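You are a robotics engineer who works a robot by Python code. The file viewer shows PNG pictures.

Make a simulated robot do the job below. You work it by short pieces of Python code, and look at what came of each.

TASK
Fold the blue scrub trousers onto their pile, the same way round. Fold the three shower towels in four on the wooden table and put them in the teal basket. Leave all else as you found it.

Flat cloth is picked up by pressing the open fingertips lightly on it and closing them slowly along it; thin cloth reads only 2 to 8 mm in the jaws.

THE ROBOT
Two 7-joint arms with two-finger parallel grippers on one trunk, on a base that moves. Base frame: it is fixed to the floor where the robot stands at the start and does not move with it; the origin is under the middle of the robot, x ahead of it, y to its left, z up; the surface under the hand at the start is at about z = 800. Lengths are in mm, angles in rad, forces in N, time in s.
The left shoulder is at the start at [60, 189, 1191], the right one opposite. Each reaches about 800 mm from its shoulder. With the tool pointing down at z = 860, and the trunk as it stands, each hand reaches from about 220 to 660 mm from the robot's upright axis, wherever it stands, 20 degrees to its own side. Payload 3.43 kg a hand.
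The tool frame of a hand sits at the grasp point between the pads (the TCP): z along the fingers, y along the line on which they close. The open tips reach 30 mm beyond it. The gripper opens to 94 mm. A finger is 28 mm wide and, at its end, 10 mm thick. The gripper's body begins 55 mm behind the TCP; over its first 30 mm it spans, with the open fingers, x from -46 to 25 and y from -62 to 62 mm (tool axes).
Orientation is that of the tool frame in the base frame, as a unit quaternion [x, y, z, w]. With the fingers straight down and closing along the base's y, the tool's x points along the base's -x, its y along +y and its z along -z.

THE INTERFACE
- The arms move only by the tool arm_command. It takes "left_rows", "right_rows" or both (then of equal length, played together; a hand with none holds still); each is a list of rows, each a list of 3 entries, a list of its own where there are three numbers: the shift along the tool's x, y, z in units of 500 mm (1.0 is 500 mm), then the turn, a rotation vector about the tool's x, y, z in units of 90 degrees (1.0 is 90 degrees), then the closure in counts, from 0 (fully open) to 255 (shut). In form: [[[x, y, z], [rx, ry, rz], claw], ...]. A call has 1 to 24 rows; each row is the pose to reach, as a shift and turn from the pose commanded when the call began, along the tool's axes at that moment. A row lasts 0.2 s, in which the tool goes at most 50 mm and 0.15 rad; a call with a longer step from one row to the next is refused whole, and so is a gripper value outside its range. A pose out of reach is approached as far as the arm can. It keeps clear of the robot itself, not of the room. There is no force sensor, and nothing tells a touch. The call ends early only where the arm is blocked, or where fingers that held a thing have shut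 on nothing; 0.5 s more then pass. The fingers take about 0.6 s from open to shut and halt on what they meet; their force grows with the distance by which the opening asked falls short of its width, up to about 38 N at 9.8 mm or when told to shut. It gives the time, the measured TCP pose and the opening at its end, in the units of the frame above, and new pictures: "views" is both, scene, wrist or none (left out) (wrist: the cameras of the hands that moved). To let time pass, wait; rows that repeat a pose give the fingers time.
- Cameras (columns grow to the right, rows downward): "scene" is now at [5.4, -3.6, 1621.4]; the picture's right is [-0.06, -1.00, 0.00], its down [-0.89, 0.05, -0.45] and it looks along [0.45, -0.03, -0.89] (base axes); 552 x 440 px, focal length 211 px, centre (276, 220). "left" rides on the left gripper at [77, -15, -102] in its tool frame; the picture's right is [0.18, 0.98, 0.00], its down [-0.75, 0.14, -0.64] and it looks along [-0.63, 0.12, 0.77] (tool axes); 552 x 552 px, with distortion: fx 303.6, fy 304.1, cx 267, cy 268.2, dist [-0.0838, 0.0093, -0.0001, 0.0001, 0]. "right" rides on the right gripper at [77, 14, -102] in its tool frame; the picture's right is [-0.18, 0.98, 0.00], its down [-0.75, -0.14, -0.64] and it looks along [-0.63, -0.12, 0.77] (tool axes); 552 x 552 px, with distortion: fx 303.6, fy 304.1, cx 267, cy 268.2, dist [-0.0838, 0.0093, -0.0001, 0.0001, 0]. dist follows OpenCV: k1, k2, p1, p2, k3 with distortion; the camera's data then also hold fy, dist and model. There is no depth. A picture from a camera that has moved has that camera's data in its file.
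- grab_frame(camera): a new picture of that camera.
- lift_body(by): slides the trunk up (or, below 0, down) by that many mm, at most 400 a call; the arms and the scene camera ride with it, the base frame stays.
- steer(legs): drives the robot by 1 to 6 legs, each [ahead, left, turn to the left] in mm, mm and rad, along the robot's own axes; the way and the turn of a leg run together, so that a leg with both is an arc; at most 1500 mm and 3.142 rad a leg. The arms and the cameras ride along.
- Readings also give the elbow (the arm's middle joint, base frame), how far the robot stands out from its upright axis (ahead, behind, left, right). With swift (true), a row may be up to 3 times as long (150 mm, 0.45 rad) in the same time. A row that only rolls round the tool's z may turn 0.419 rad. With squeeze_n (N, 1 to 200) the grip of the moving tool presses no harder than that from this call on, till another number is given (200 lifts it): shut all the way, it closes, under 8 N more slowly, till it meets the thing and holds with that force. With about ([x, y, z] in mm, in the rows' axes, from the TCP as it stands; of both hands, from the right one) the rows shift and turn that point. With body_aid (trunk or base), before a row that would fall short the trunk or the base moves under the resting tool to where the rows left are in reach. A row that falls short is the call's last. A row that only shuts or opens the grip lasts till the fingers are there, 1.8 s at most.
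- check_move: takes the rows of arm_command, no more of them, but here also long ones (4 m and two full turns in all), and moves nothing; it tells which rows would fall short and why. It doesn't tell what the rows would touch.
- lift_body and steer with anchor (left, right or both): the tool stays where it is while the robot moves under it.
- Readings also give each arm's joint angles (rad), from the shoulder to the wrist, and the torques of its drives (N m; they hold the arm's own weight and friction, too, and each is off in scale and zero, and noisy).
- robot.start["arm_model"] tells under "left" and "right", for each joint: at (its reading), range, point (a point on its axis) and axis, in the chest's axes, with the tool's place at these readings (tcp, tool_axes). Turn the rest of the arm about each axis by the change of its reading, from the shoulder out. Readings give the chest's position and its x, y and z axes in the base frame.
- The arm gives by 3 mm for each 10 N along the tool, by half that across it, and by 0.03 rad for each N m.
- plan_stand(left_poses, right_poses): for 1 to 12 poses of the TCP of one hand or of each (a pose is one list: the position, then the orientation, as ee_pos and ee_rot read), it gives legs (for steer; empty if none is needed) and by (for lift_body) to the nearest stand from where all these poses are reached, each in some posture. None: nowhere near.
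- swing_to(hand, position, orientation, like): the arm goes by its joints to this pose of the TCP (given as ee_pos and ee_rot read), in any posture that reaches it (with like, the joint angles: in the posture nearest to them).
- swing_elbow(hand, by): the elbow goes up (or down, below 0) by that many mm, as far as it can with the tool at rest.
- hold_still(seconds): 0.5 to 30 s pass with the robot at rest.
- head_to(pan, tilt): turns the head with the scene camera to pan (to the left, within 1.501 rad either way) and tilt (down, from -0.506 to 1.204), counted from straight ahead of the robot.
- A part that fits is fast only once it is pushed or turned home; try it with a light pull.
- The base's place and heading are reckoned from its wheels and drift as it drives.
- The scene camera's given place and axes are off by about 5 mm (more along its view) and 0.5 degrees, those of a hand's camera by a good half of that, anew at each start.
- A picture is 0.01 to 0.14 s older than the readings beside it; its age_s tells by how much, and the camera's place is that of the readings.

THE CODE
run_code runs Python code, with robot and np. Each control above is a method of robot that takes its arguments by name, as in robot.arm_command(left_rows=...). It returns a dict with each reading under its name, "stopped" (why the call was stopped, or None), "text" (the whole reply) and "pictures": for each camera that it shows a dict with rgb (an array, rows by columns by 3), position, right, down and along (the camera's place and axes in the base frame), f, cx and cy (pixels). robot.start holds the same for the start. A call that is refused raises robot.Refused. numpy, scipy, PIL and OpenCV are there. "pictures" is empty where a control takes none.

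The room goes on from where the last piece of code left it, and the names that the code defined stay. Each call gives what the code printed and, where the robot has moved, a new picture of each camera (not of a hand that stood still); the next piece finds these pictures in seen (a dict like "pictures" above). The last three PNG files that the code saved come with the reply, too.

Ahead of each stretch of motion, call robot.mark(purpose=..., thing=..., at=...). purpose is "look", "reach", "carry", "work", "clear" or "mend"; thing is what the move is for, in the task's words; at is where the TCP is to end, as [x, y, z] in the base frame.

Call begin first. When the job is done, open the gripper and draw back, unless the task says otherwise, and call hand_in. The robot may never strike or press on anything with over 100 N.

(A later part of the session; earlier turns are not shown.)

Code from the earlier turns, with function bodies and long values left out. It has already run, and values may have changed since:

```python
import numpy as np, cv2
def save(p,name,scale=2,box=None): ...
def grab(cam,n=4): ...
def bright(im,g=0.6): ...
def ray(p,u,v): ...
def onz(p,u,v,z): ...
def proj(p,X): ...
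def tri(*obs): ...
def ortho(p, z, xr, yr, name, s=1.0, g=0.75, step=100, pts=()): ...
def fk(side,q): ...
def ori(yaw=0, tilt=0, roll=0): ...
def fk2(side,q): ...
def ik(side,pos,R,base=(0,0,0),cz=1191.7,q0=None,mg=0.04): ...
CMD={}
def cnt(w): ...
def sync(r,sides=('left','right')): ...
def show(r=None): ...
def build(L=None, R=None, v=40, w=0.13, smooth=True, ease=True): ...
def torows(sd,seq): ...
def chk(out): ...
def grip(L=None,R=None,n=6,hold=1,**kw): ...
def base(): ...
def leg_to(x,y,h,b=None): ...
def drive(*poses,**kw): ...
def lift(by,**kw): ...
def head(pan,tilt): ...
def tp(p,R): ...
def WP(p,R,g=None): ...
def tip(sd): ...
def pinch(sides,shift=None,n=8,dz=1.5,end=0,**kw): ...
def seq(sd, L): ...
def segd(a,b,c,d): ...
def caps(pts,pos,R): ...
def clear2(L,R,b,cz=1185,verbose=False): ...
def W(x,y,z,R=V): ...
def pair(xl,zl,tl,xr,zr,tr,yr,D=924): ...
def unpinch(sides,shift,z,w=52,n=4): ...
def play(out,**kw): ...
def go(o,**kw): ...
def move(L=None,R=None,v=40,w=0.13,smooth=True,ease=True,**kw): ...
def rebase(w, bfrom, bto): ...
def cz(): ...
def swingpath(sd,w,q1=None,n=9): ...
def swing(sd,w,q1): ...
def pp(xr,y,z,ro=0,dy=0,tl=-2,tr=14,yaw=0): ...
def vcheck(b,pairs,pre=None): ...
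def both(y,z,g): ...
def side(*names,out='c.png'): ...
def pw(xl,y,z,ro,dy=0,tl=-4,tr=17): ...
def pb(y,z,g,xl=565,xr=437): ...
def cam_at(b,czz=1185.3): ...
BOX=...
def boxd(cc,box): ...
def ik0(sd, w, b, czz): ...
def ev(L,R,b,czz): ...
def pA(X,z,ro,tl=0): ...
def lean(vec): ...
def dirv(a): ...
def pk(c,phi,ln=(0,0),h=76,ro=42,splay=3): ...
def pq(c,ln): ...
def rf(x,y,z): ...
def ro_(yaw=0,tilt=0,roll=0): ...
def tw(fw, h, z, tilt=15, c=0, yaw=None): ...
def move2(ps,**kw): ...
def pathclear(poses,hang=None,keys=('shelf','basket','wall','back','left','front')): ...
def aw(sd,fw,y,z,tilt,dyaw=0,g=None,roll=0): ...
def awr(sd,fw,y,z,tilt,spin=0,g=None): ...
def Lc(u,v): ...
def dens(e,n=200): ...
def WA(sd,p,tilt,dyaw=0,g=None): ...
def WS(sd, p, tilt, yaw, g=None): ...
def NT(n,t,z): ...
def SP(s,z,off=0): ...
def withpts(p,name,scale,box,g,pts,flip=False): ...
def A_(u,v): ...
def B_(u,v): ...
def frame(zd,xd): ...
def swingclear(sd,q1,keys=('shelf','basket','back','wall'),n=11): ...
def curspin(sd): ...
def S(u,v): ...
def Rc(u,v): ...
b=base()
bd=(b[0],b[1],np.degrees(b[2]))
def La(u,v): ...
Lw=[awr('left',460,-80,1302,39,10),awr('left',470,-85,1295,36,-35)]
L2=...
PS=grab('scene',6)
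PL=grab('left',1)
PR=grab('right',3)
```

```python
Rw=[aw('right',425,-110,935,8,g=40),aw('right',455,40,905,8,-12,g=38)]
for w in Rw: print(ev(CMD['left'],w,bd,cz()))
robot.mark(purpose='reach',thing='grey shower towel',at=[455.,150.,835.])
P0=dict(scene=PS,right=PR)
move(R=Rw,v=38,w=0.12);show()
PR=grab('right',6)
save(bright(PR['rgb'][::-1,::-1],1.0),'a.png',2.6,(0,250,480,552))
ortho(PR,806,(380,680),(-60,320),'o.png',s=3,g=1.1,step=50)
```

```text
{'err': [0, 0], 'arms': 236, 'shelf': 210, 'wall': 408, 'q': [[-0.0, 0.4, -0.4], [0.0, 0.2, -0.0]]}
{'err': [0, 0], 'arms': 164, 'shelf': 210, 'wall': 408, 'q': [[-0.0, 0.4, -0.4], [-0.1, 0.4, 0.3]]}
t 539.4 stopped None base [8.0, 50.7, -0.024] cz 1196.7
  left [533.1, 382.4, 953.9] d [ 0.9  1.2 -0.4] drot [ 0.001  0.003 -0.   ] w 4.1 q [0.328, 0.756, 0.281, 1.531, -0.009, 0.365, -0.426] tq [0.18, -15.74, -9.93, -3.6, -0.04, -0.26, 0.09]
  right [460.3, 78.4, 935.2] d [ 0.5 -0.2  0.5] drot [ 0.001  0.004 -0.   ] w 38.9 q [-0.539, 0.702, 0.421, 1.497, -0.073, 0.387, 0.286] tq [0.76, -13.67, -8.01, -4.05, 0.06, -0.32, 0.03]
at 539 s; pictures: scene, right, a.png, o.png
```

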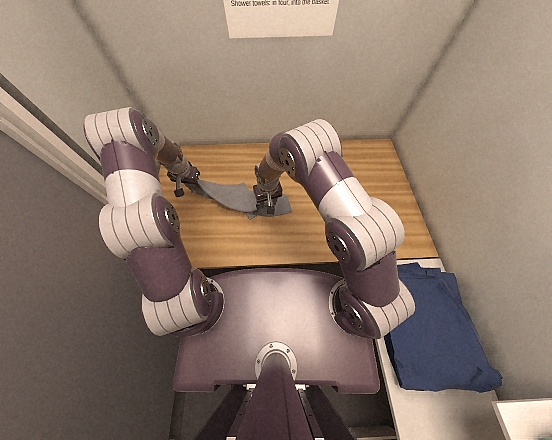

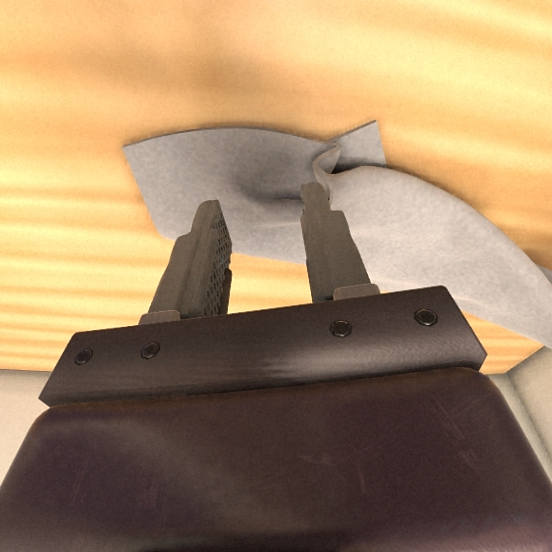

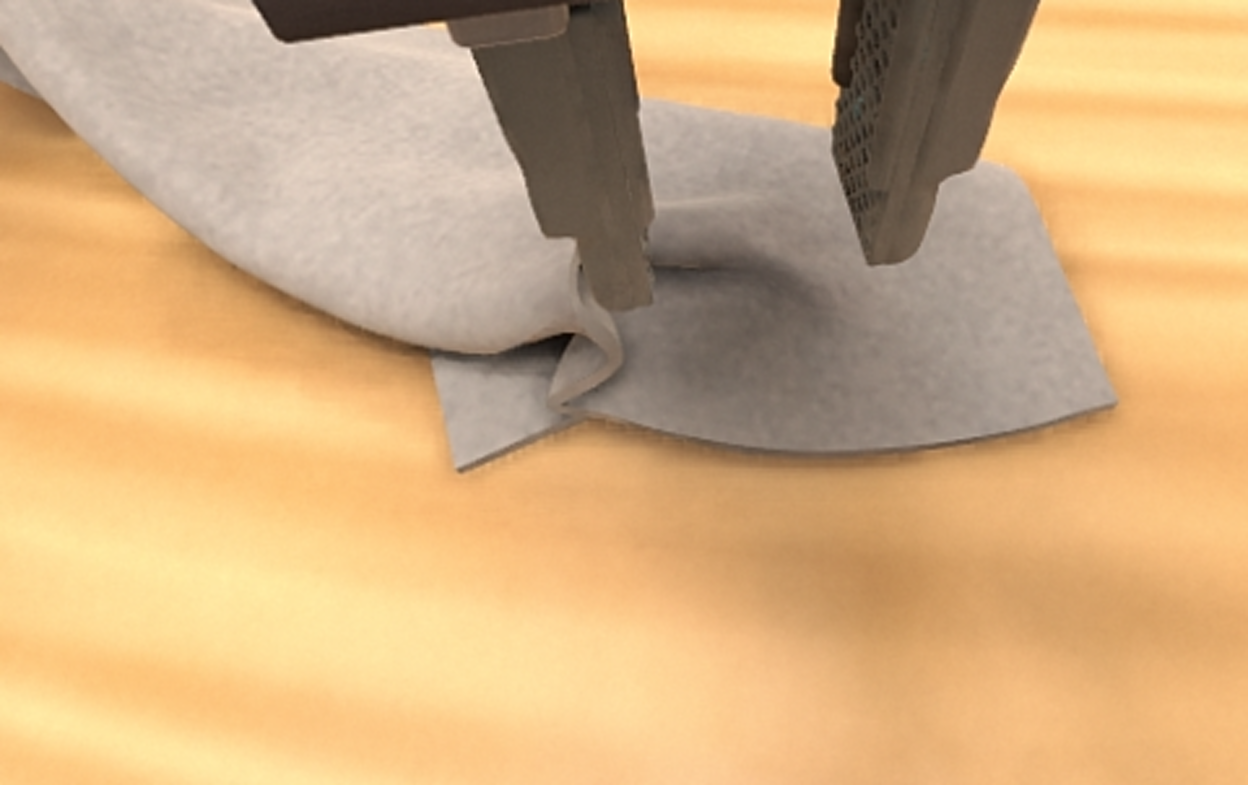

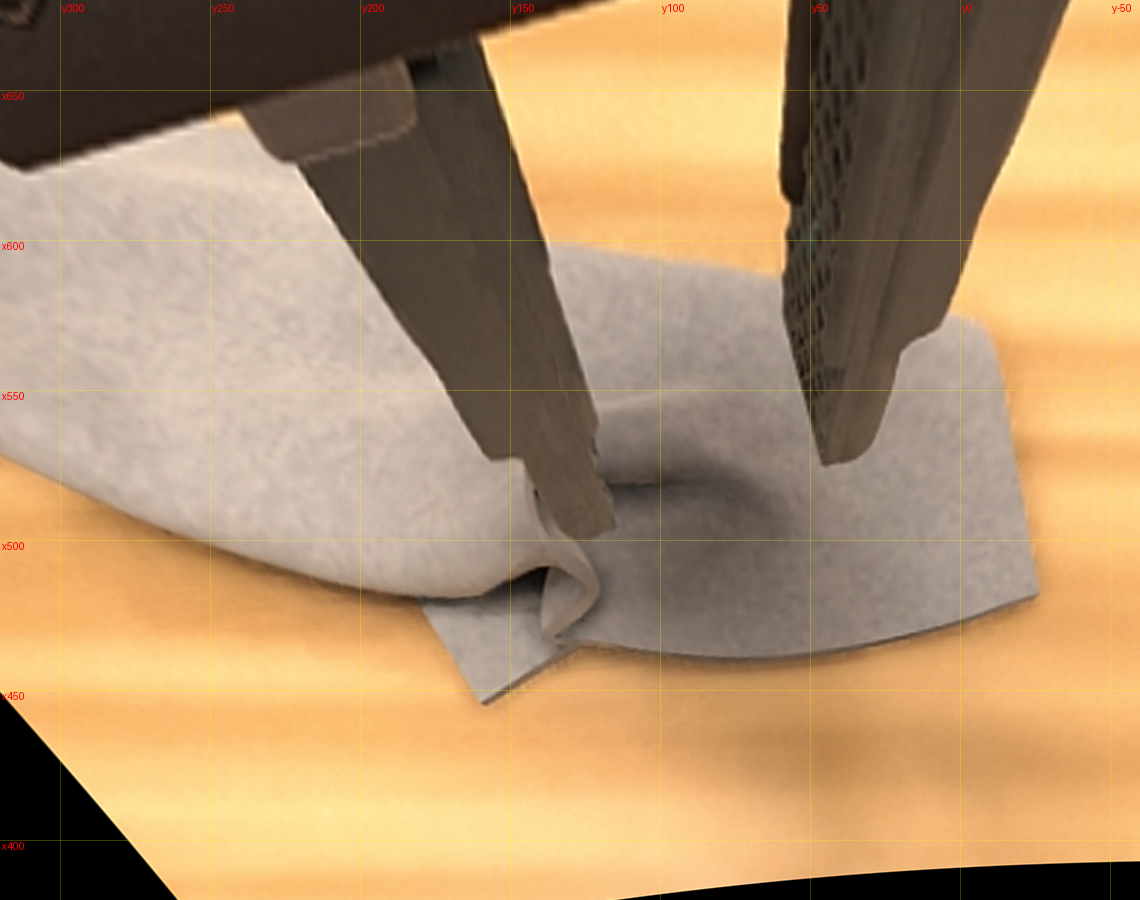

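```python
K1=np.array([445,159.]);el=np.array([0.855,0.519]);es=np.array([0.54,-0.84])
c=K1+25*el+13*es;print(c)
Lw=[awr('left',515,350,965,13,-18),awr('left',505,352,1000,14,-12)]
Rw=[WP((462,130,885),ori(-20,5),34),WP((c[0]-2,c[1]+2,850),ori(-56,6),30)]
for l,r_ in zip(Lw,Rw): print(ev(l,r_,bd,cz()))
move(L=Lw,R=Rw,v=30,w=0.13);show()
PR=grab('right',5)
ortho(PR,805,(400,560),(80,250),'o.png',s=5,g=1.1,step=20,pts=[c,c+20*el,c-20*el])
```

```text
[473.395 161.055]
{'err': [0, 0], 'arms': 130, 'shelf': 210, 'wall': 408, 'q': [[-0.0, 0.4, -0.3], [-0.1, 0.6, 1.1]]}
{'err': [0, 0], 'arms': 91, 'shelf': 210, 'wall': 408, 'q': [[-0.0, 0.5, -0.2], [-0.2, 0.7, 1.8]]}
t 541.7 stopped None base [8.0, 50.7, -0.024] cz 1196.7
  left [515.2, 389.4, 1028.1] d [ 0.8  1.3 -1. ] drot [0.001 0.001 0.001] w 4.1 q [0.353, 0.546, 0.26, 1.658, -0.009, 0.431, -0.197] tq [-0.06, -13.89, -9.83, -4.44, -0.08, -0.23, 0.05]
  right [469.8, 165.8, 880.0] d [0.2 0.1 0.2] drot [-0.004  0.002 -0.006] w 31.9 q [-0.71, 1.105, 0.283, 1.025, -0.155, 0.747, 1.78] tq [0.36, -16.52, -8.72, -4.68, -0.13, -0.16, 0.09]
at 542 s; pictures: scene, right, left, o.png
```

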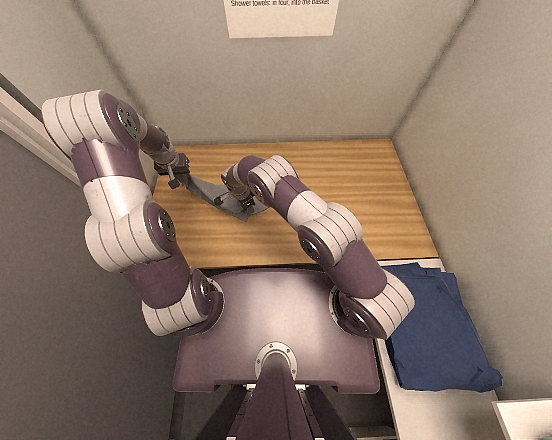

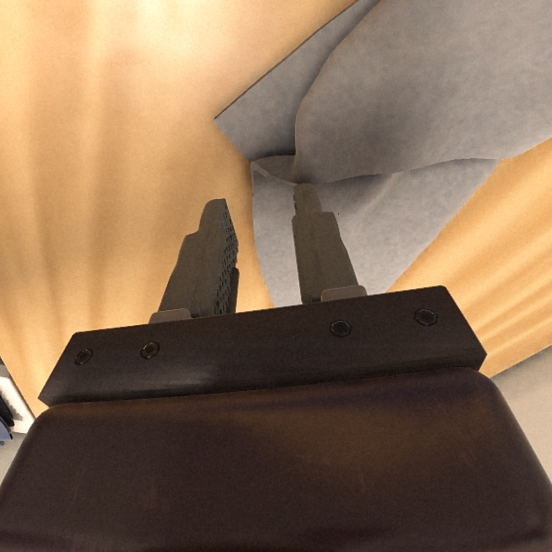

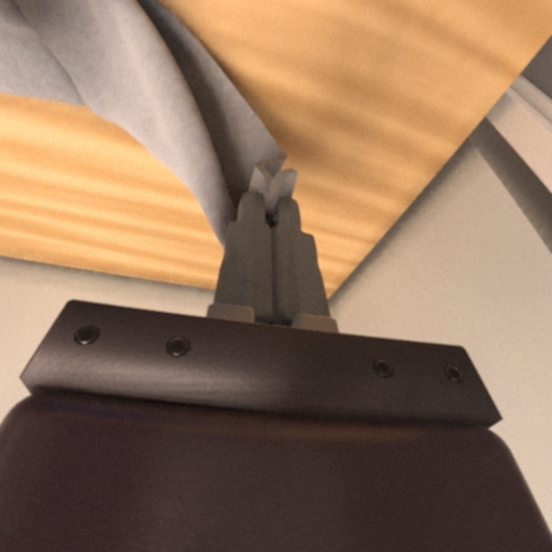

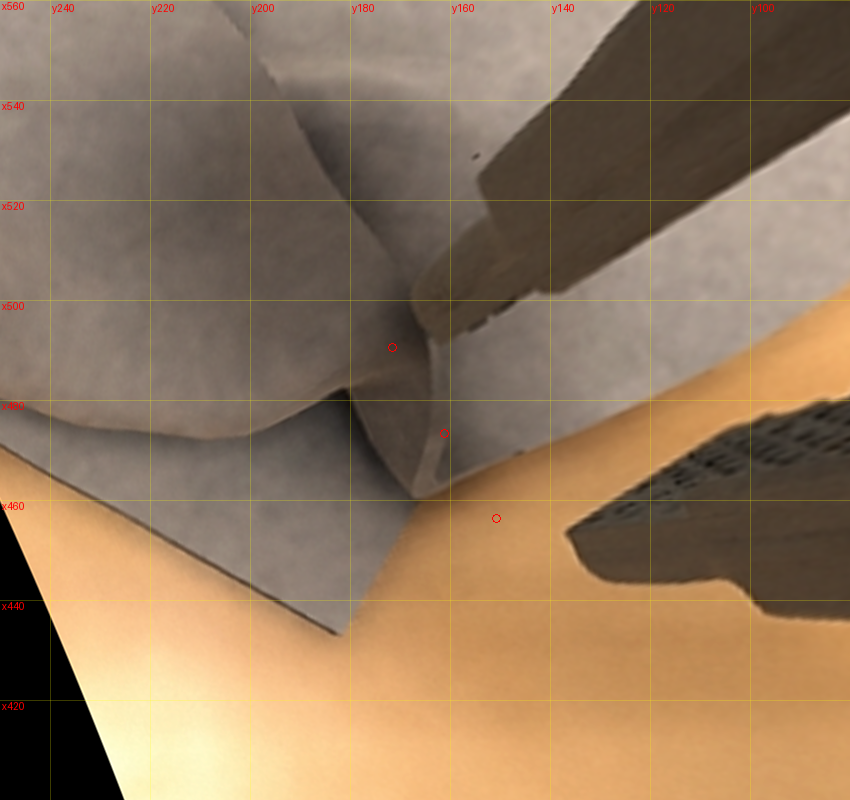

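```python
K1=np.array([433,182.]);el=np.array([0.49,0.872]);es=np.array([0.872,-0.49]);c=K1+25*el+11.5*es;print(c)
RR=ori(-30,7)
robot.mark(purpose='reach',thing='grey shower towel',at=[float(c[0]),float(c[1]),833.])
Rw=[WP((*(c-9*es),835),ori(-36,7),31),WP((*(c-5*es),812),RR,31),WP((*c,803),RR,31)]
for w in Rw: print(ev(CMD['left'],w,bd,cz()))
move(R=Rw,v=14);show()
PR=grab('right',2);save(bright(PR['rgb'][::-1,::-1],0.9),'a.png',3,(150,250,450,480))
```

```text
[455.278 198.165]
{'err': [0, 0], 'arms': 73, 'shelf': 210, 'wall': 408, 'q': [[-0.0, 0.5, -0.2], [-0.2, 0.7, 1.6]]}
{'err': [0, 0], 'arms': 82, 'shelf': 210, 'wall': 408, 'q': [[-0.0, 0.5, -0.2], [-0.2, 0.7, 1.4]]}
{'err': [0, 0], 'arms': 86, 'shelf': 210, 'wall': 408, 'q': [[-0.0, 0.5, -0.2], [-0.2, 0.7, 1.4]]}
t 544.1 stopped None base [8.0, 50.7, -0.024] cz 1196.8
  left [515.1, 389.2, 1028.5] d [ 0.7  1.1 -0.6] drot [0.001 0.001 0.001] w 4.1 q [0.353, 0.548, 0.26, 1.656, -0.01, 0.433, -0.197] tq [-0.14, -13.95, -9.88, -4.22, -0.14, -0.26, 0.12]
  right [452.5, 200.5, 835.5] d [0.4 0.5 2.7] drot [ 0.001 -0.     0.005] w 29.0 q [-0.789, 1.227, 0.278, 0.948, -0.192, 0.658, 1.429] tq [1.49, -13.66, -6.51, -3.32, -0.22, 0.0, 0.11]
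at 544 s; pictures: scene, right, a.png
```

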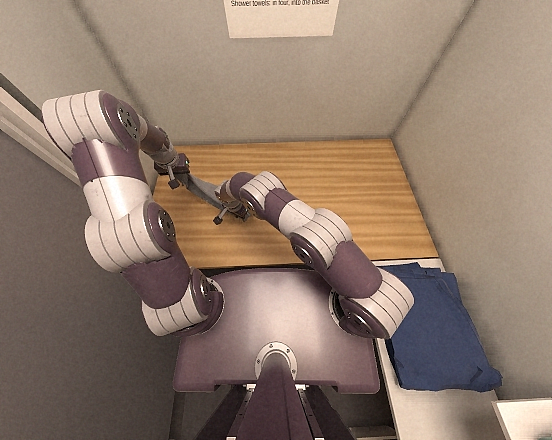

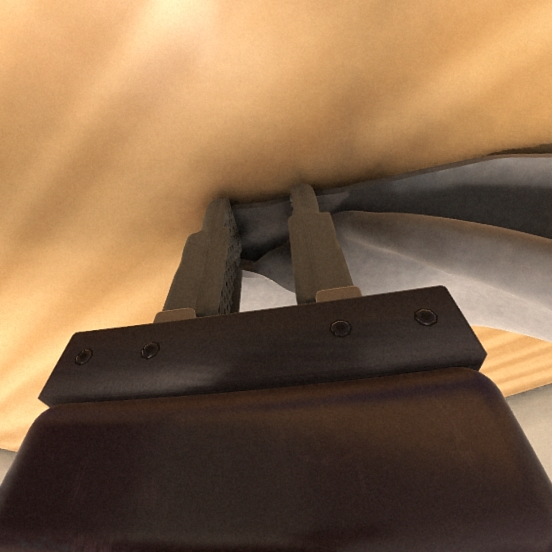

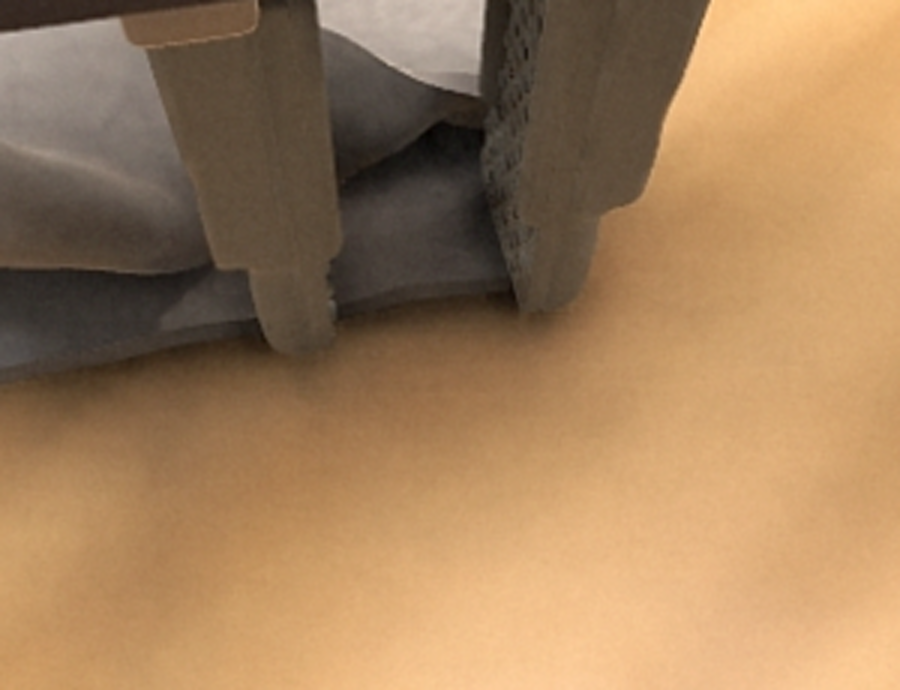

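```python
pinch(['right'],n=5,dz=1.0);show()
robot.mark(purpose='work',thing='grey shower towel (spread)',at=[420.,130.,900.])
move(R=[WP((445,190,825),ori(-26,7),0),WP((420,150,865),ori(-12,8),0)],v=26);show()
PR=grab('right',2);save(bright(PR['rgb'][::-1,::-1],0.9),'a.png',2.6,(0,250,450,552))
```

```text
t 551.4 stopped None base [8.1, 50.7, -0.024] cz 1196.7
  left [515.5, 389.0, 1028.4] d [ 1.1  0.9 -0.7] drot [0.001 0.001 0.001] w 4.1 q [0.353, 0.548, 0.26, 1.656, -0.01, 0.433, -0.197] tq [0.41, -14.36, -9.74, -4.38, 0.0, -0.39, 0.12]
  right [453.2, 200.6, 834.9] d [1.1 0.6 1.1] drot [ 0.005 -0.002  0.001] w 3.2 q [-0.787, 1.227, 0.279, 0.948, -0.187, 0.656, 1.428] tq [0.16, -13.83, -7.09, -3.62, 0.16, 0.04, 0.12]
t 552.7 stopped None base [8.0, 50.7, -0.024] cz 1196.7
  left [515.6, 389.0, 1028.4] d [ 1.2  0.9 -0.7] drot [0.001 0.001 0.001] w 4.1 q [0.353, 0.546, 0.26, 1.658, -0.01, 0.433, -0.197] tq [0.18, -14.57, -9.39, -3.96, -0.04, -0.31, 0.08]
  right [416.5, 150.8, 894.7] d [ 0.6 -0.1 -0. ] drot [ 0.003  0.004 -0.003] w 3.2 q [-0.761, 0.822, 0.452, 1.36, -0.257, 0.438, 1.175] tq [0.03, -14.67, -8.2, -3.86, -0.16, -0.07, 0.03]
at 553 s; pictures: scene, right, a.png
```

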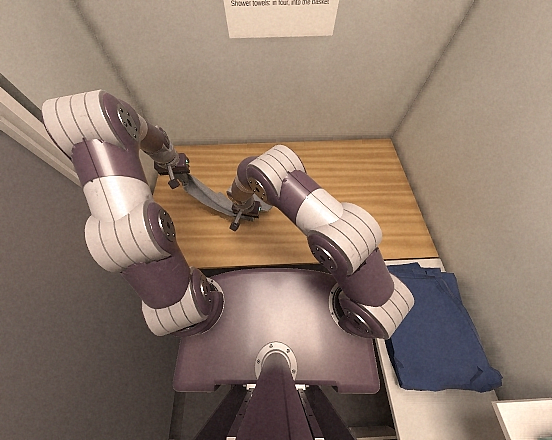

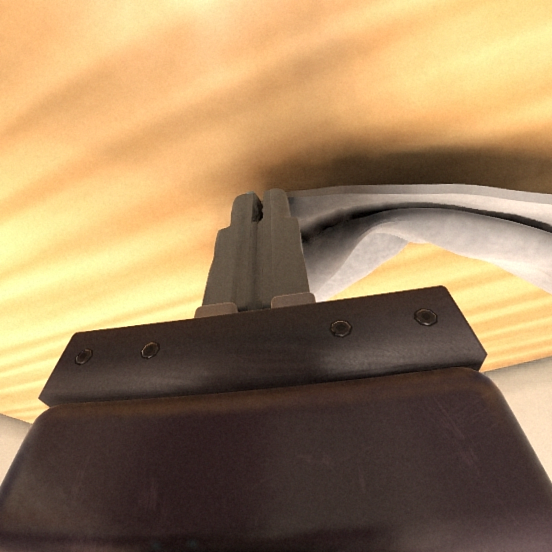

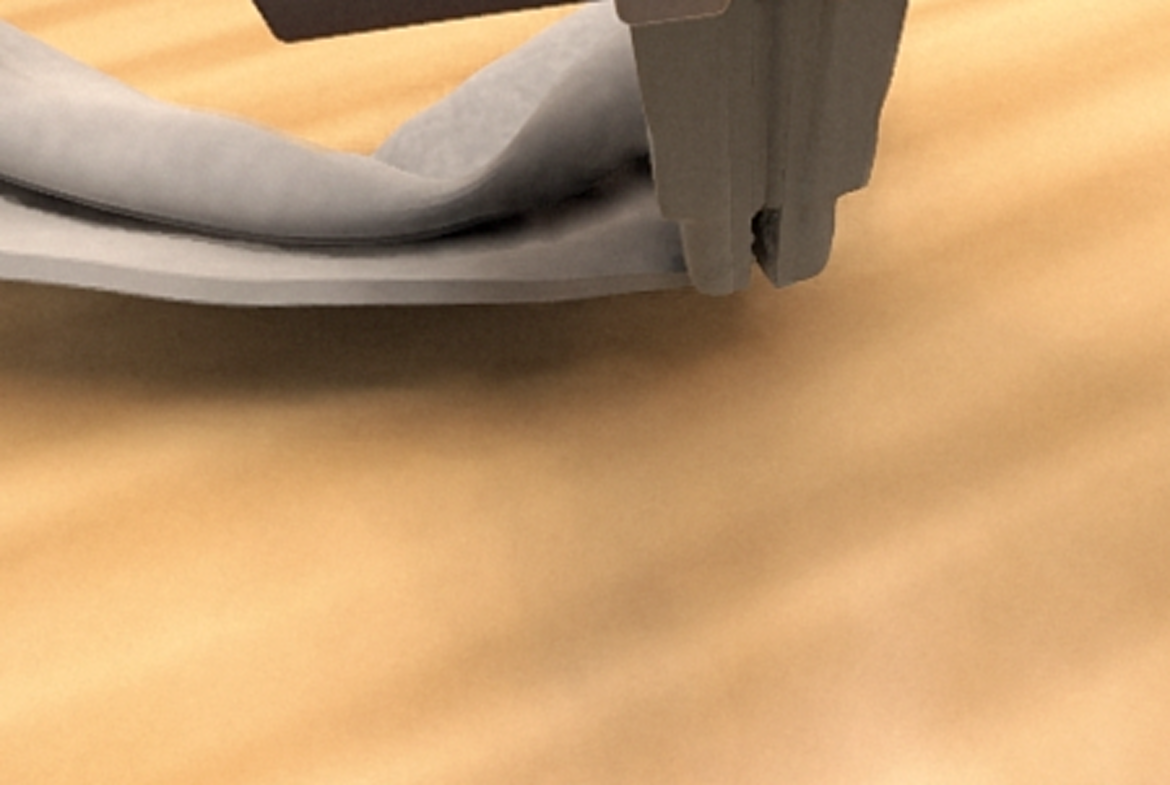

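```python
ps=[[awr('left',450,300,1040,10,-6),aw('right',385,5,965,6,-20)],
    [awr('left',395,225,1110,11,0),aw('right',360,-105,1085,10,0)],
    tw(345,172,1180,18)]
for p in ps: print(ev(p[0],p[1],bd,cz()))
o=build(L=[p[0] for p in ps],R=[p[1] for p in ps],v=32)
print([round(np.linalg.norm((a[0]+30*a[1].apply([0,0,1]))-(c[0]+30*c[1].apply([0,0,1])))) for a,c in zip(o['left'],o['right'])])
robot.mark(purpose='work',thing='grey shower towel (spread)',at=[float(a) for a in ps[-1][0][0]])
go(o);show()
PS=grab('scene',2);PS=grab('scene',2);PL=grab('left',1);PR=grab('right',1);save(bright(PS['rgb'],0.8),'s.png',5,(180,150,380,270))
```

```text
{'err': [0, 0], 'arms': 168, 'shelf': 210, 'wall': 408, 'q': [[0.0, 0.5, -0.1], [-0.1, 0.4, 0.5]]}
{'err': [0, 0], 'arms': 199, 'shelf': 210, 'wall': 406, 'q': [[0.0, 0.6, -0.0], [0.0, 0.5, -0.0]]}
{'err': [0, 0], 'arms': 208, 'shelf': 210, 'wall': 407, 'q': [[0.0, 0.7, -0.0], [-0.0, 0.7, 0.0]]}
[295, 299, 303, 307, 312, 317, 322, 326, 330, 334, 337, 340, 343, 344]
t 557.1 stopped None base [8.0, 50.7, -0.024] cz 1200.5
  left [349.6, 215.8, 1208.2] d [ 1.8  0.7 -0.3] drot [0.002 0.003 0.005] w 4.1 q [-0.058, -0.297, 0.162, 2.251, -0.005, 0.714, 0.01] tq [0.36, -3.66, -6.2, -5.27, -0.42, -0.51, -0.04]
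  right [339.8, -130.3, 1209.0] d [ 0.3 -0.4  0.5] drot [0.004 0.001 0.002] w 3.2 q [-0.054, -0.328, 0.211, 2.224, 0.01, 0.719, -0.017] tq [0.98, -2.5, -5.1, -6.31, -0.11, -0.47, 0.13]
at 560 s; pictures: scene, right, left, s.png
```

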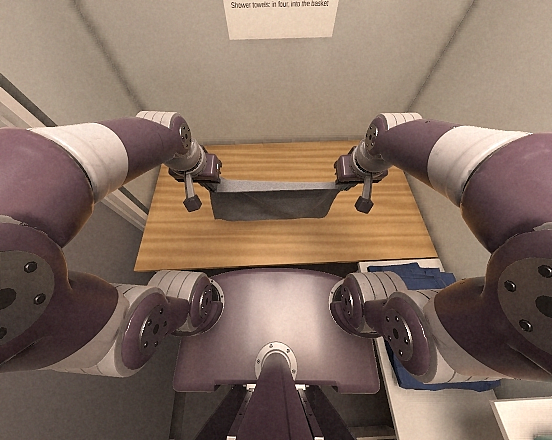

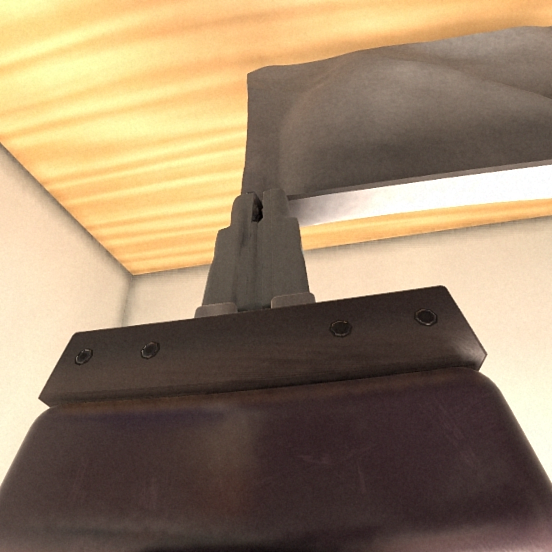

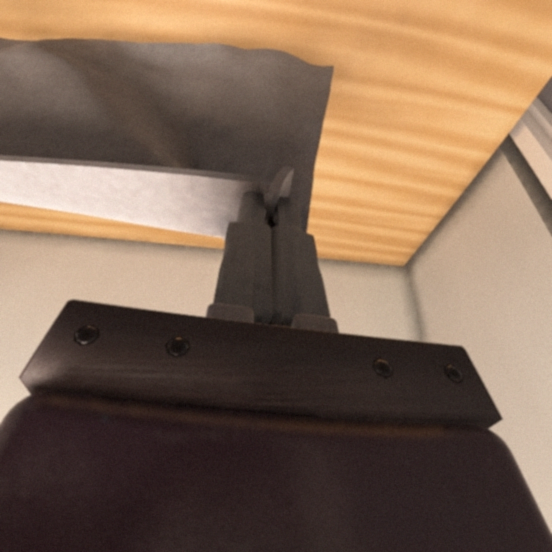

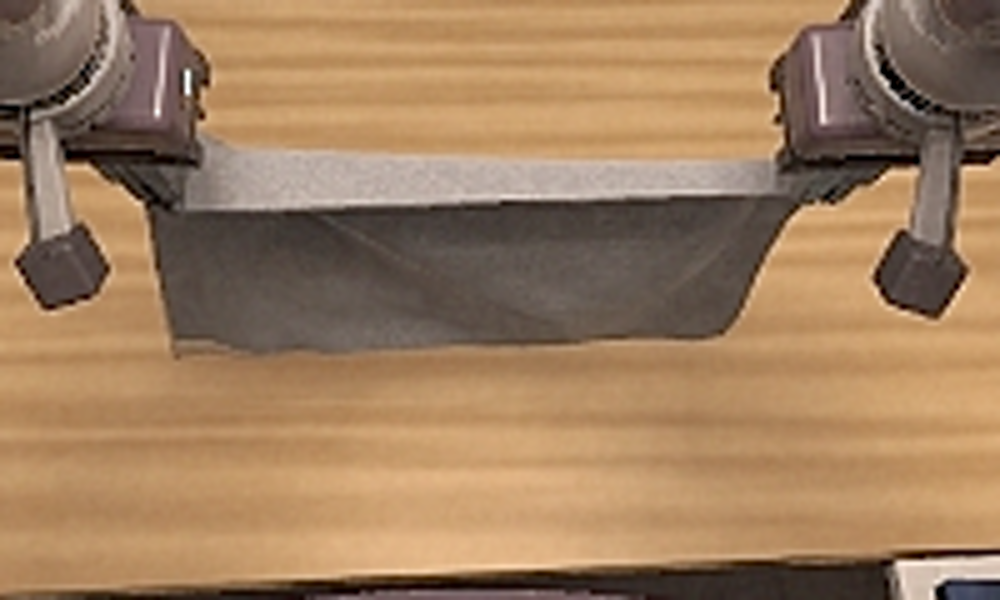

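```python
print('L',tri((PS,214.7,221.2),(PL,333,66)));print('R',tri((PS,324.4,216.6),(PR,247,73)))
for z in(860,880,900,920,940):
    a=onz(PL,333,66,z);c=onz(PR,247,73,z);a2=onz(PS,214.7,221.2,z);c2=onz(PS,324.4,216.6,z);print(z,a.round(0),c.round(0),round(np.linalg.norm(a-c)),'| scene',a2.round(0),c2.round(0),round(np.linalg.norm(a2-c2)))
print(tip('left'),tip('right'))
```

```text
L (array([412.3, 291.1, 852.5]), [4.3, 4.3])
R (array([ 393.3, -145. ,  909.4]), [5.3, 5.3])
860 [413. 287. 860.] [ 421. -146.  860.] 434 | scene [405. 291. 860.] [ 413. -160.  860.] 451
880 [405. 283. 880.] [ 412. -145.  880.] 429 | scene [395. 285. 880.] [ 403. -154.  880.] 440
900 [397. 280. 900.] [ 403. -144.  900.] 424 | scene [385. 279. 900.] [ 393. -149.  900.] 428
920 [389. 276. 920.] [ 394. -143.  920.] 419 | scene [374. 273. 920.] [ 382. -143.  920.] 416
940 [381. 272. 940.] [ 385. -141.  940.] 414 | scene [364. 266. 940.] [ 372. -138.  940.] 404
[ 357.02824849  214.37126123 1180.        ] [ 348.77304105 -129.52967152 1180.        ]
at 560 s; pictures: none, as the robot has not moved
```

```python
H=171
ps=[tw(315,H,1115,13),tw(325,H,1070,12),tw(390,H,1035,13),tw(468,H,975,15),tw(540,H,918,17)]
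robot.mark(purpose='work',thing='grey shower towel (first fold)',at=[float(a) for a in ps[-1][0][0]])
move2(ps,v=26);show()
PS=grab('scene',4);PL=grab('left',2);PR=grab('right',2)
ortho(PS,803,(300,700),(-240,340),'o.png',s=2,g=0.8,step=50)
```

```text
t 564.4 stopped None base [8.0, 50.7, -0.024] cz 1201.5
  left [544.3, 210.1, 946.6] d [ 1.1  0.9 -0.1] drot [0.004 0.003 0.007] w 4.1 q [-0.035, 0.728, 0.318, 1.632, -0.03, 0.171, 0.037] tq [0.25, -15.1, -9.6, -3.29, -0.23, -0.34, 0.0]
  right [535.3, -133.8, 946.5] d [ 0.3 -0.5 -0.2] drot [0.002 0.004 0.001] w 3.2 q [-0.038, 0.723, 0.333, 1.614, 0.014, 0.176, -0.017] tq [0.52, -13.14, -8.39, -4.48, 0.02, -0.38, 0.16]
at 566 s; pictures: scene, right, left, o.png
```

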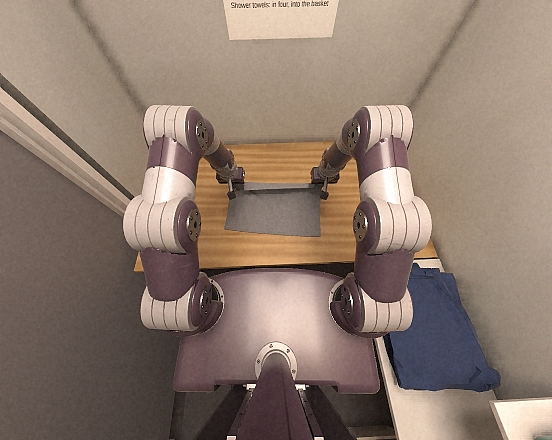

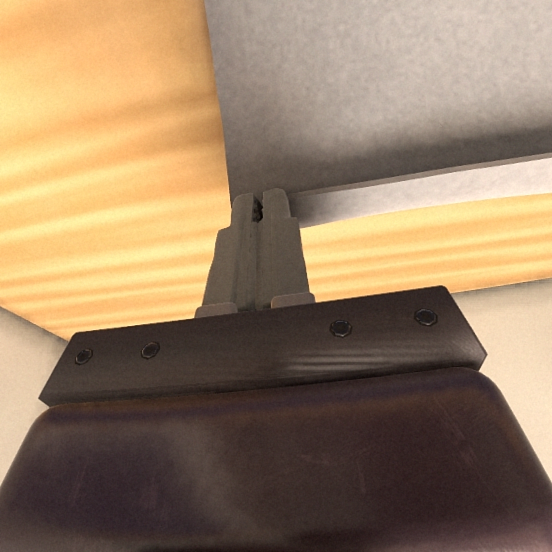

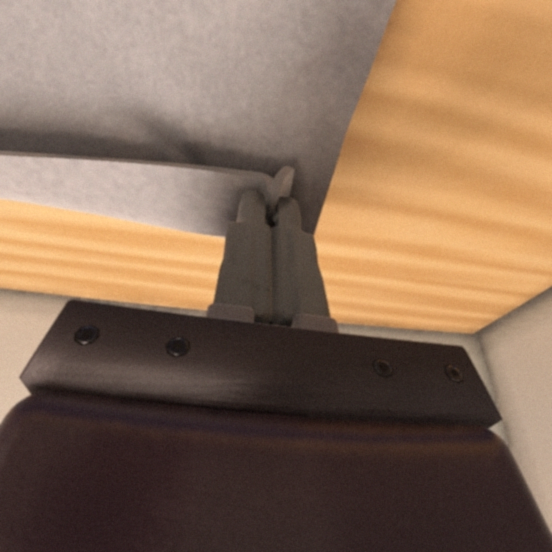

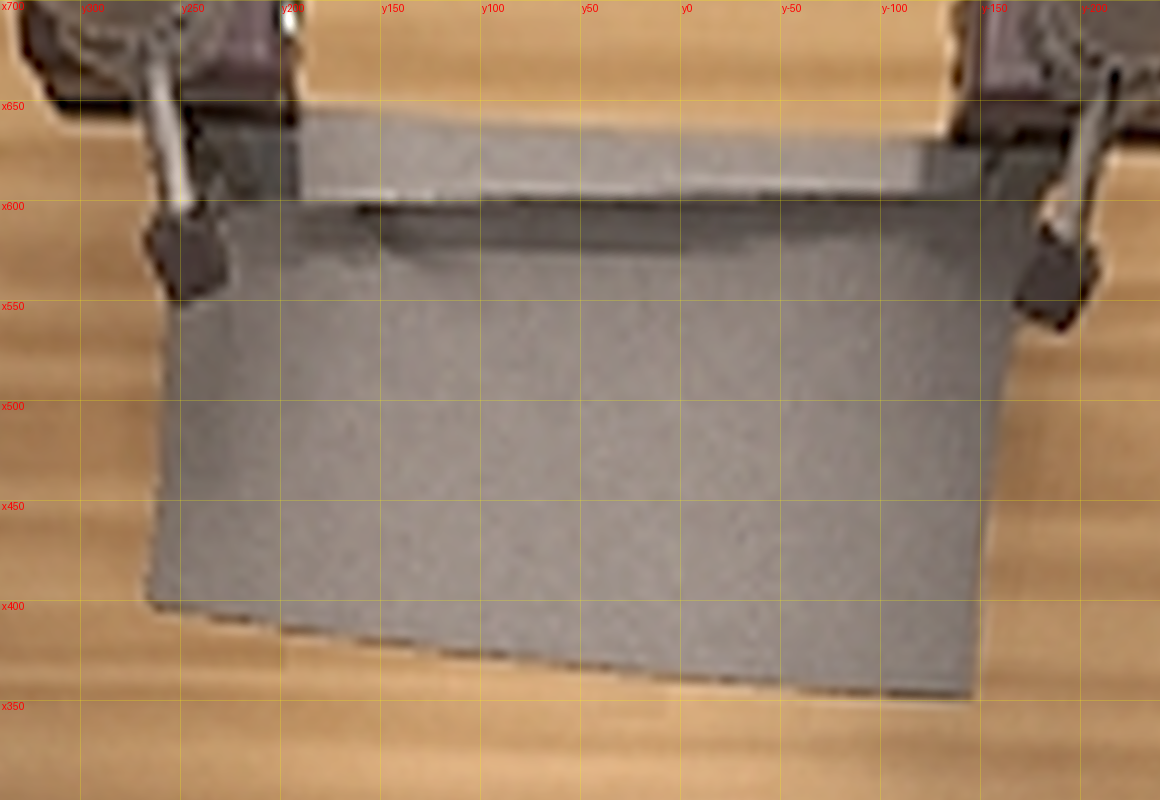

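```python
A=np.array([409,273.]);B=np.array([362,-143.]);tv=(B-A)/np.linalg.norm(B-A);nv=np.array([-tv[1],tv[0]]);print(tv,nv)
for sd in('left','right'): d=tip(sd)[:2]-A;print(sd,round(d@nv),round(d@tv))
Lw=[WS('left',NT(120,45,914),11,-4),WS('left',NT(78,43,886),6,-6)]
Rw=[WS('right',NT(122,387,918),9,-3),WS('right',NT(64,386,886),2,-6)]
for l,r_ in zip(Lw,Rw): print(ev(l,r_,bd,cz()))
move(L=Lw,R=Rw,v=22);show()
PS=grab('scene',4);PL=grab('left',3);PR=grab('right',3)
ortho(PL,804,(370,570),(140,340),'t1.png',s=3.5,g=1.0,step=20);ortho(PR,804,(320,520),(-220,-20),'t2.png',s=3.5,g=1.0,step=20);side('t1.png','t2.png',out='h.png')
```

```text
[-0.11226652 -0.99367813] [ 0.99367813 -0.11226652]
left 149 48
right 179 389
{'err': [0, 0], 'arms': 203, 'shelf': 210, 'wall': 408, 'q': [[0.0, 0.3, -0.0], [-0.0, 0.3, 0.1]]}
{'err': [0, 0], 'arms': 203, 'shelf': 210, 'wall': 408, 'q': [[0.0, 0.3, -0.1], [-0.0, 0.3, 0.2]]}
t 567.8 stopped None base [8.1, 50.7, -0.024] cz 1201.5
  left [479.0, 221.8, 916.4] d [0.5 0.2 0.6] drot [-0.001 -0.001  0.   ] w 4.1 q [-0.012, 0.723, 0.365, 1.712, 0.007, 0.236, -0.07] tq [0.69, -14.1, -9.0, -2.8, -0.28, -0.11, -0.11]
  right [428.2, -117.9, 916.2] d [-0.  -0.1  0.2] drot [0.    0.003 0.001] w 3.2 q [-0.086, 0.656, 0.417, 1.791, -0.003, 0.244, 0.164] tq [0.44, -11.34, -7.06, -3.11, -0.06, 0.03, 0.2]
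at 568 s; pictures: scene, right, left, h.png
```

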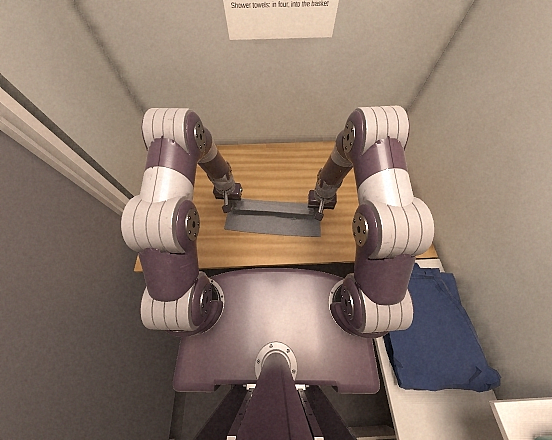

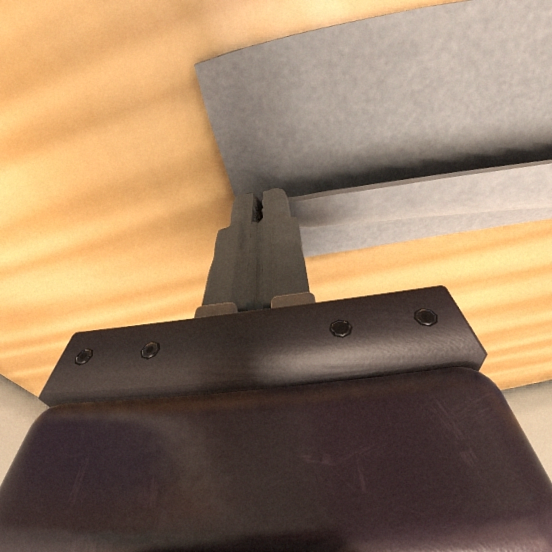

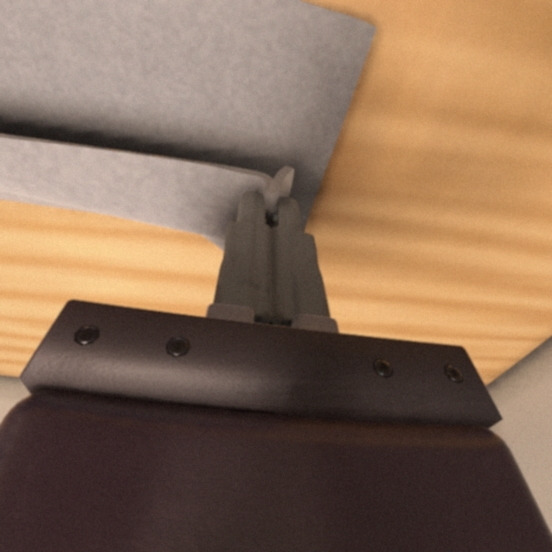

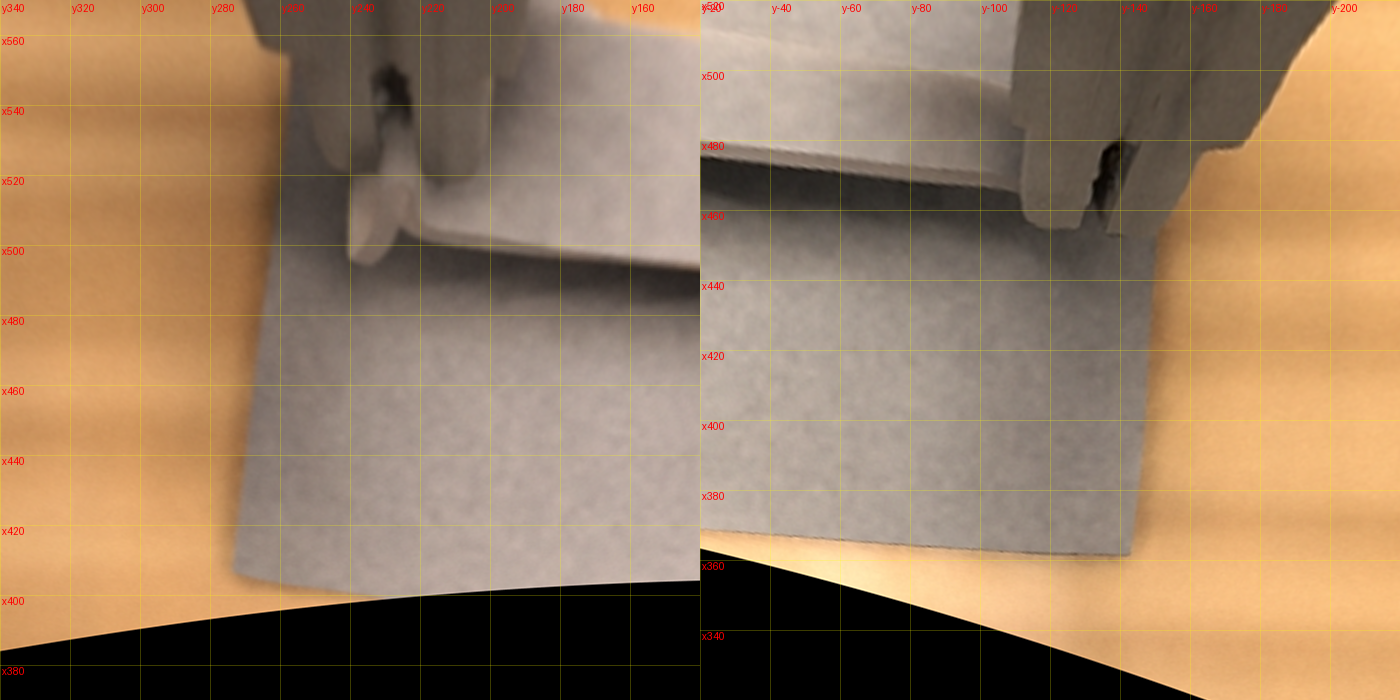

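```python
A=np.array([406,273.]);B=np.array([361.5,-143.]);tv=(B-A)/np.linalg.norm(B-A);nv=np.array([-tv[1],tv[0]])
Lw=[WS('left',NT(44,42,856),2,-6),WS('left',NT(22,42,828),-1,-6),WS('left',NT(16,42,815),-2,-6)]
Rw=[WS('right',NT(30,387,856),-3,-6),WS('right',NT(8,387,828),-6,-6),WS('right',NT(2,387,815),-7,-6)]
for l,r_ in zip(Lw,Rw): print(ev(l,r_,bd,cz()))
move(L=Lw,R=Rw,v=18);show()
PS=grab('scene',4);PL=grab('left',3);PR=grab('right',3)
ortho(PS,806,(300,620),(-220,340),'o.png',s=2,g=0.8,step=50)
ortho(PL,806,(370,570),(140,340),'t1.png',s=3.5,g=1.0,step=20);ortho(PR,806,(320,520),(-220,-20),'t2.png',s=3.5,g=1.0,step=20);side('t1.png','t2.png',out='h.png')
```

```text
{'err': [0, 0], 'arms': 204, 'shelf': 210, 'wall': 408, 'q': [[0.0, 0.2, -0.1], [-0.0, 0.3, 0.2]]}
{'err': [0, 0], 'arms': 203, 'shelf': 210, 'wall': 408, 'q': [[0.0, 0.2, -0.1], [-0.0, 0.2, 0.2]]}
{'err': [0, 0], 'arms': 203, 'shelf': 210, 'wall': 408, 'q': [[0.0, 0.2, -0.1], [-0.0, 0.2, 0.2]]}
t 569.4 stopped None base [8.1, 50.7, -0.024] cz 1201.5
  left [418.9, 230.8, 844.9] d [ 0.4  1.3 -0.1] drot [-0.001 -0.001  0.001] w 4.1 q [0.003, 0.857, 0.45, 1.702, 0.007, 0.168, -0.087] tq [0.61, -14.6, -7.86, -1.08, -0.19, -0.03, -0.11]
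  right [369.8, -111.1, 845.3] d [-0.7  0.6  0.5] drot [-0.002  0.001  0.001] w 3.2 q [-0.117, 0.822, 0.496, 1.749, -0.012, 0.199, 0.204] tq [0.95, -11.92, -5.53, -1.37, -0.06, 0.14, 0.21]
at 569 s; pictures: scene, right, left, o.png, h.png
```

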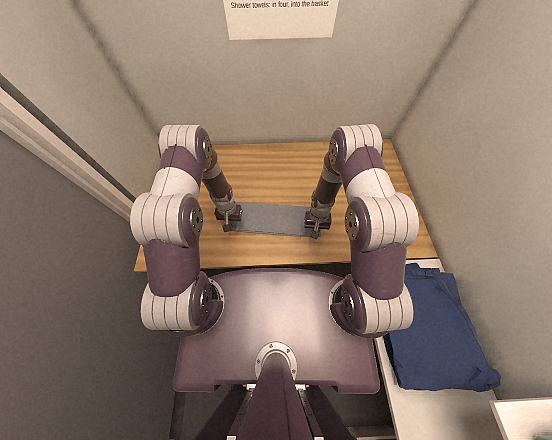

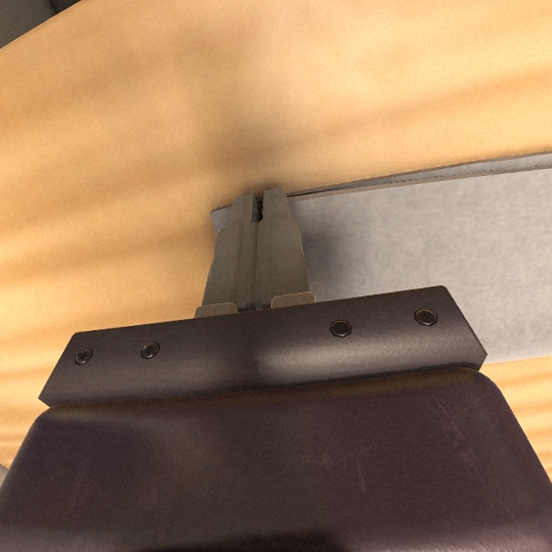

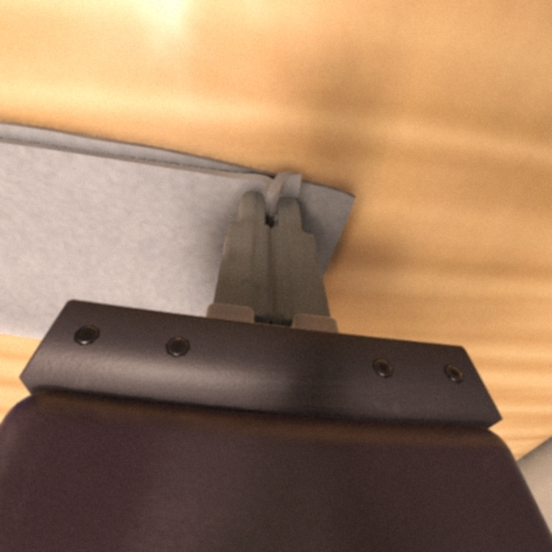

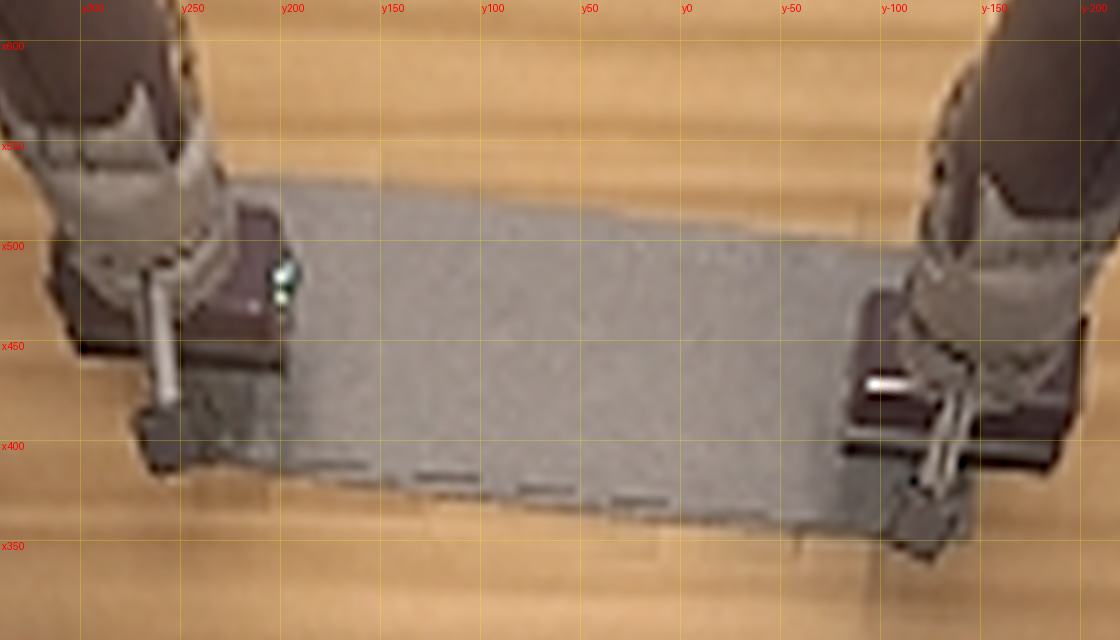

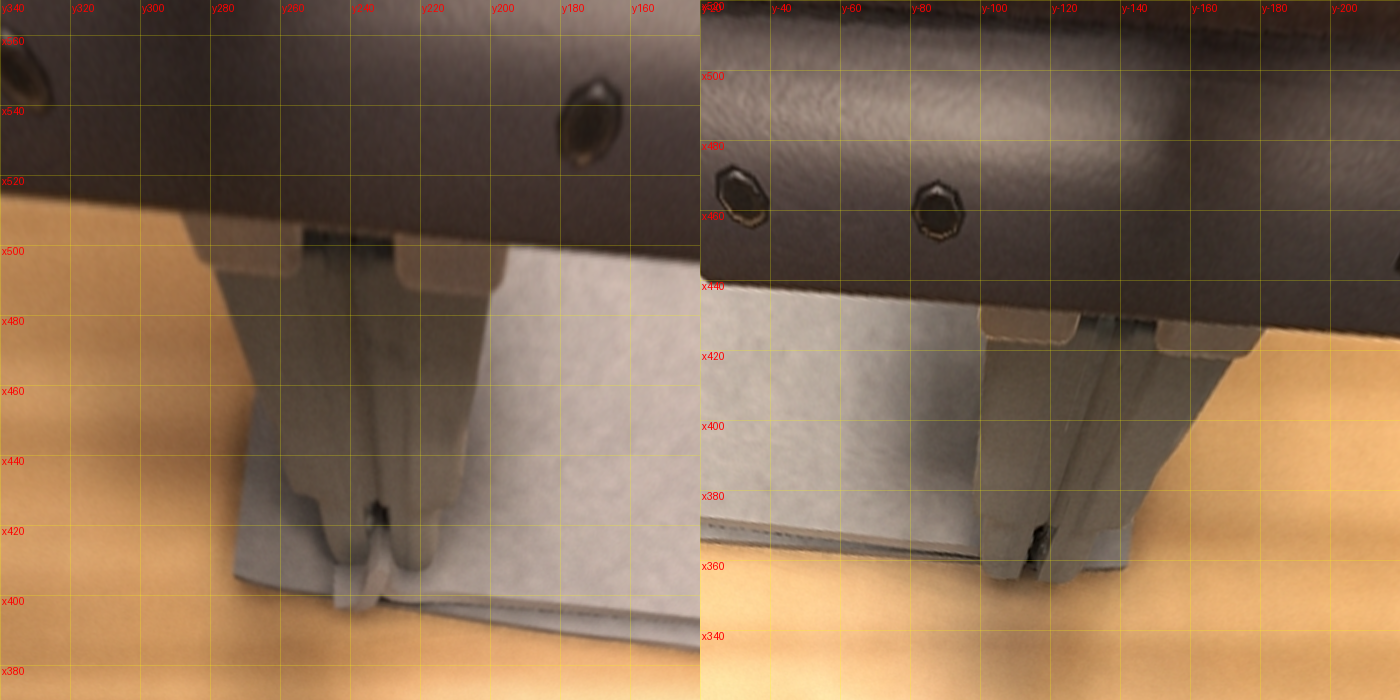

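```python
Lw=[WS('left',NT(16,42,813),-2,-6,0),WS('left',NT(16,32,813),-2,-6,24),WS('left',NT(16,22,813),-2,-6,44),WS('left',NT(19,19,835),-2,-6,46),WS('left',NT(58,16,880),0,-6,50)]
Rw=[WS('right',NT(2,387,813),-7,-6,0),WS('right',NT(2,396,813),-7,-6,24),WS('right',NT(2,405,813),-7,-6,44),WS('right',NT(4,408,835),-7,-6,44),WS('right',NT(20,440,885),-3,-8,44)]
robot.mark(purpose='clear',thing='grey shower towel',at=[float(a) for a in Lw[-1][0]])
o1={}
for sd,W_ in(('left',Lw),('right',Rw)):
    o1[sd]=[W_[0]]
    for f in (0.5,1.0): o1[sd].append((W_[0][0]+(W_[1][0]-W_[0][0])*f,W_[1][1],6+18*f))
    for f in (0.5,1.0): o1[sd].append((W_[1][0]+(W_[2][0]-W_[1][0])*f,W_[2][1],24+20*f))
    o1[sd].append((W_[2][0]+[0,0,8],W_[2][1],44));o1[sd].append(W_[3])
    o1[sd].append((0.45*W_[3][0]+0.55*W_[4][0],W_[4][1],W_[4][2]));o1[sd].append(W_[4])
go(o1);show()
PS=grab('scene',4);PL=grab('left',3);PR=grab('right',3)
ortho(PS,806,(300,620),(-220,340),'o.png',s=2,g=0.8,step=50)
ortho(PL,808,(370,590),(130,350),'t1.png',s=3.2,g=1.0,step=20);ortho(PR,808,(320,540),(-220,0),'t2.png',s=3.2,g=1.0,step=20);side('t1.png','t2.png',out='h.png')
```

```text
t 572.3 stopped None base [8.0, 50.7, -0.024] cz 1201.5
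  left [462.8, 251.6, 909.0] d [ 0.8  0.7 -1. ] drot [-0.004 -0.002  0.003] w 50.2 q [0.063, 0.749, 0.361, 1.686, 0.009, 0.344, -0.147] tq [0.03, -14.47, -8.48, -2.04, -0.11, -0.02, 0.01]
  right [381.2, -166.2, 914.5] d [ 0.5  0.6 -0.5] drot [ 0.003  0.001 -0.005] w 43.6 q [0.061, 0.604, 0.463, 1.885, 0.014, 0.244, 0.042] tq [0.25, -10.67, -6.52, -2.59, -0.02, 0.01, 0.08]
at 572 s; pictures: scene, right, left, o.png, h.png
```

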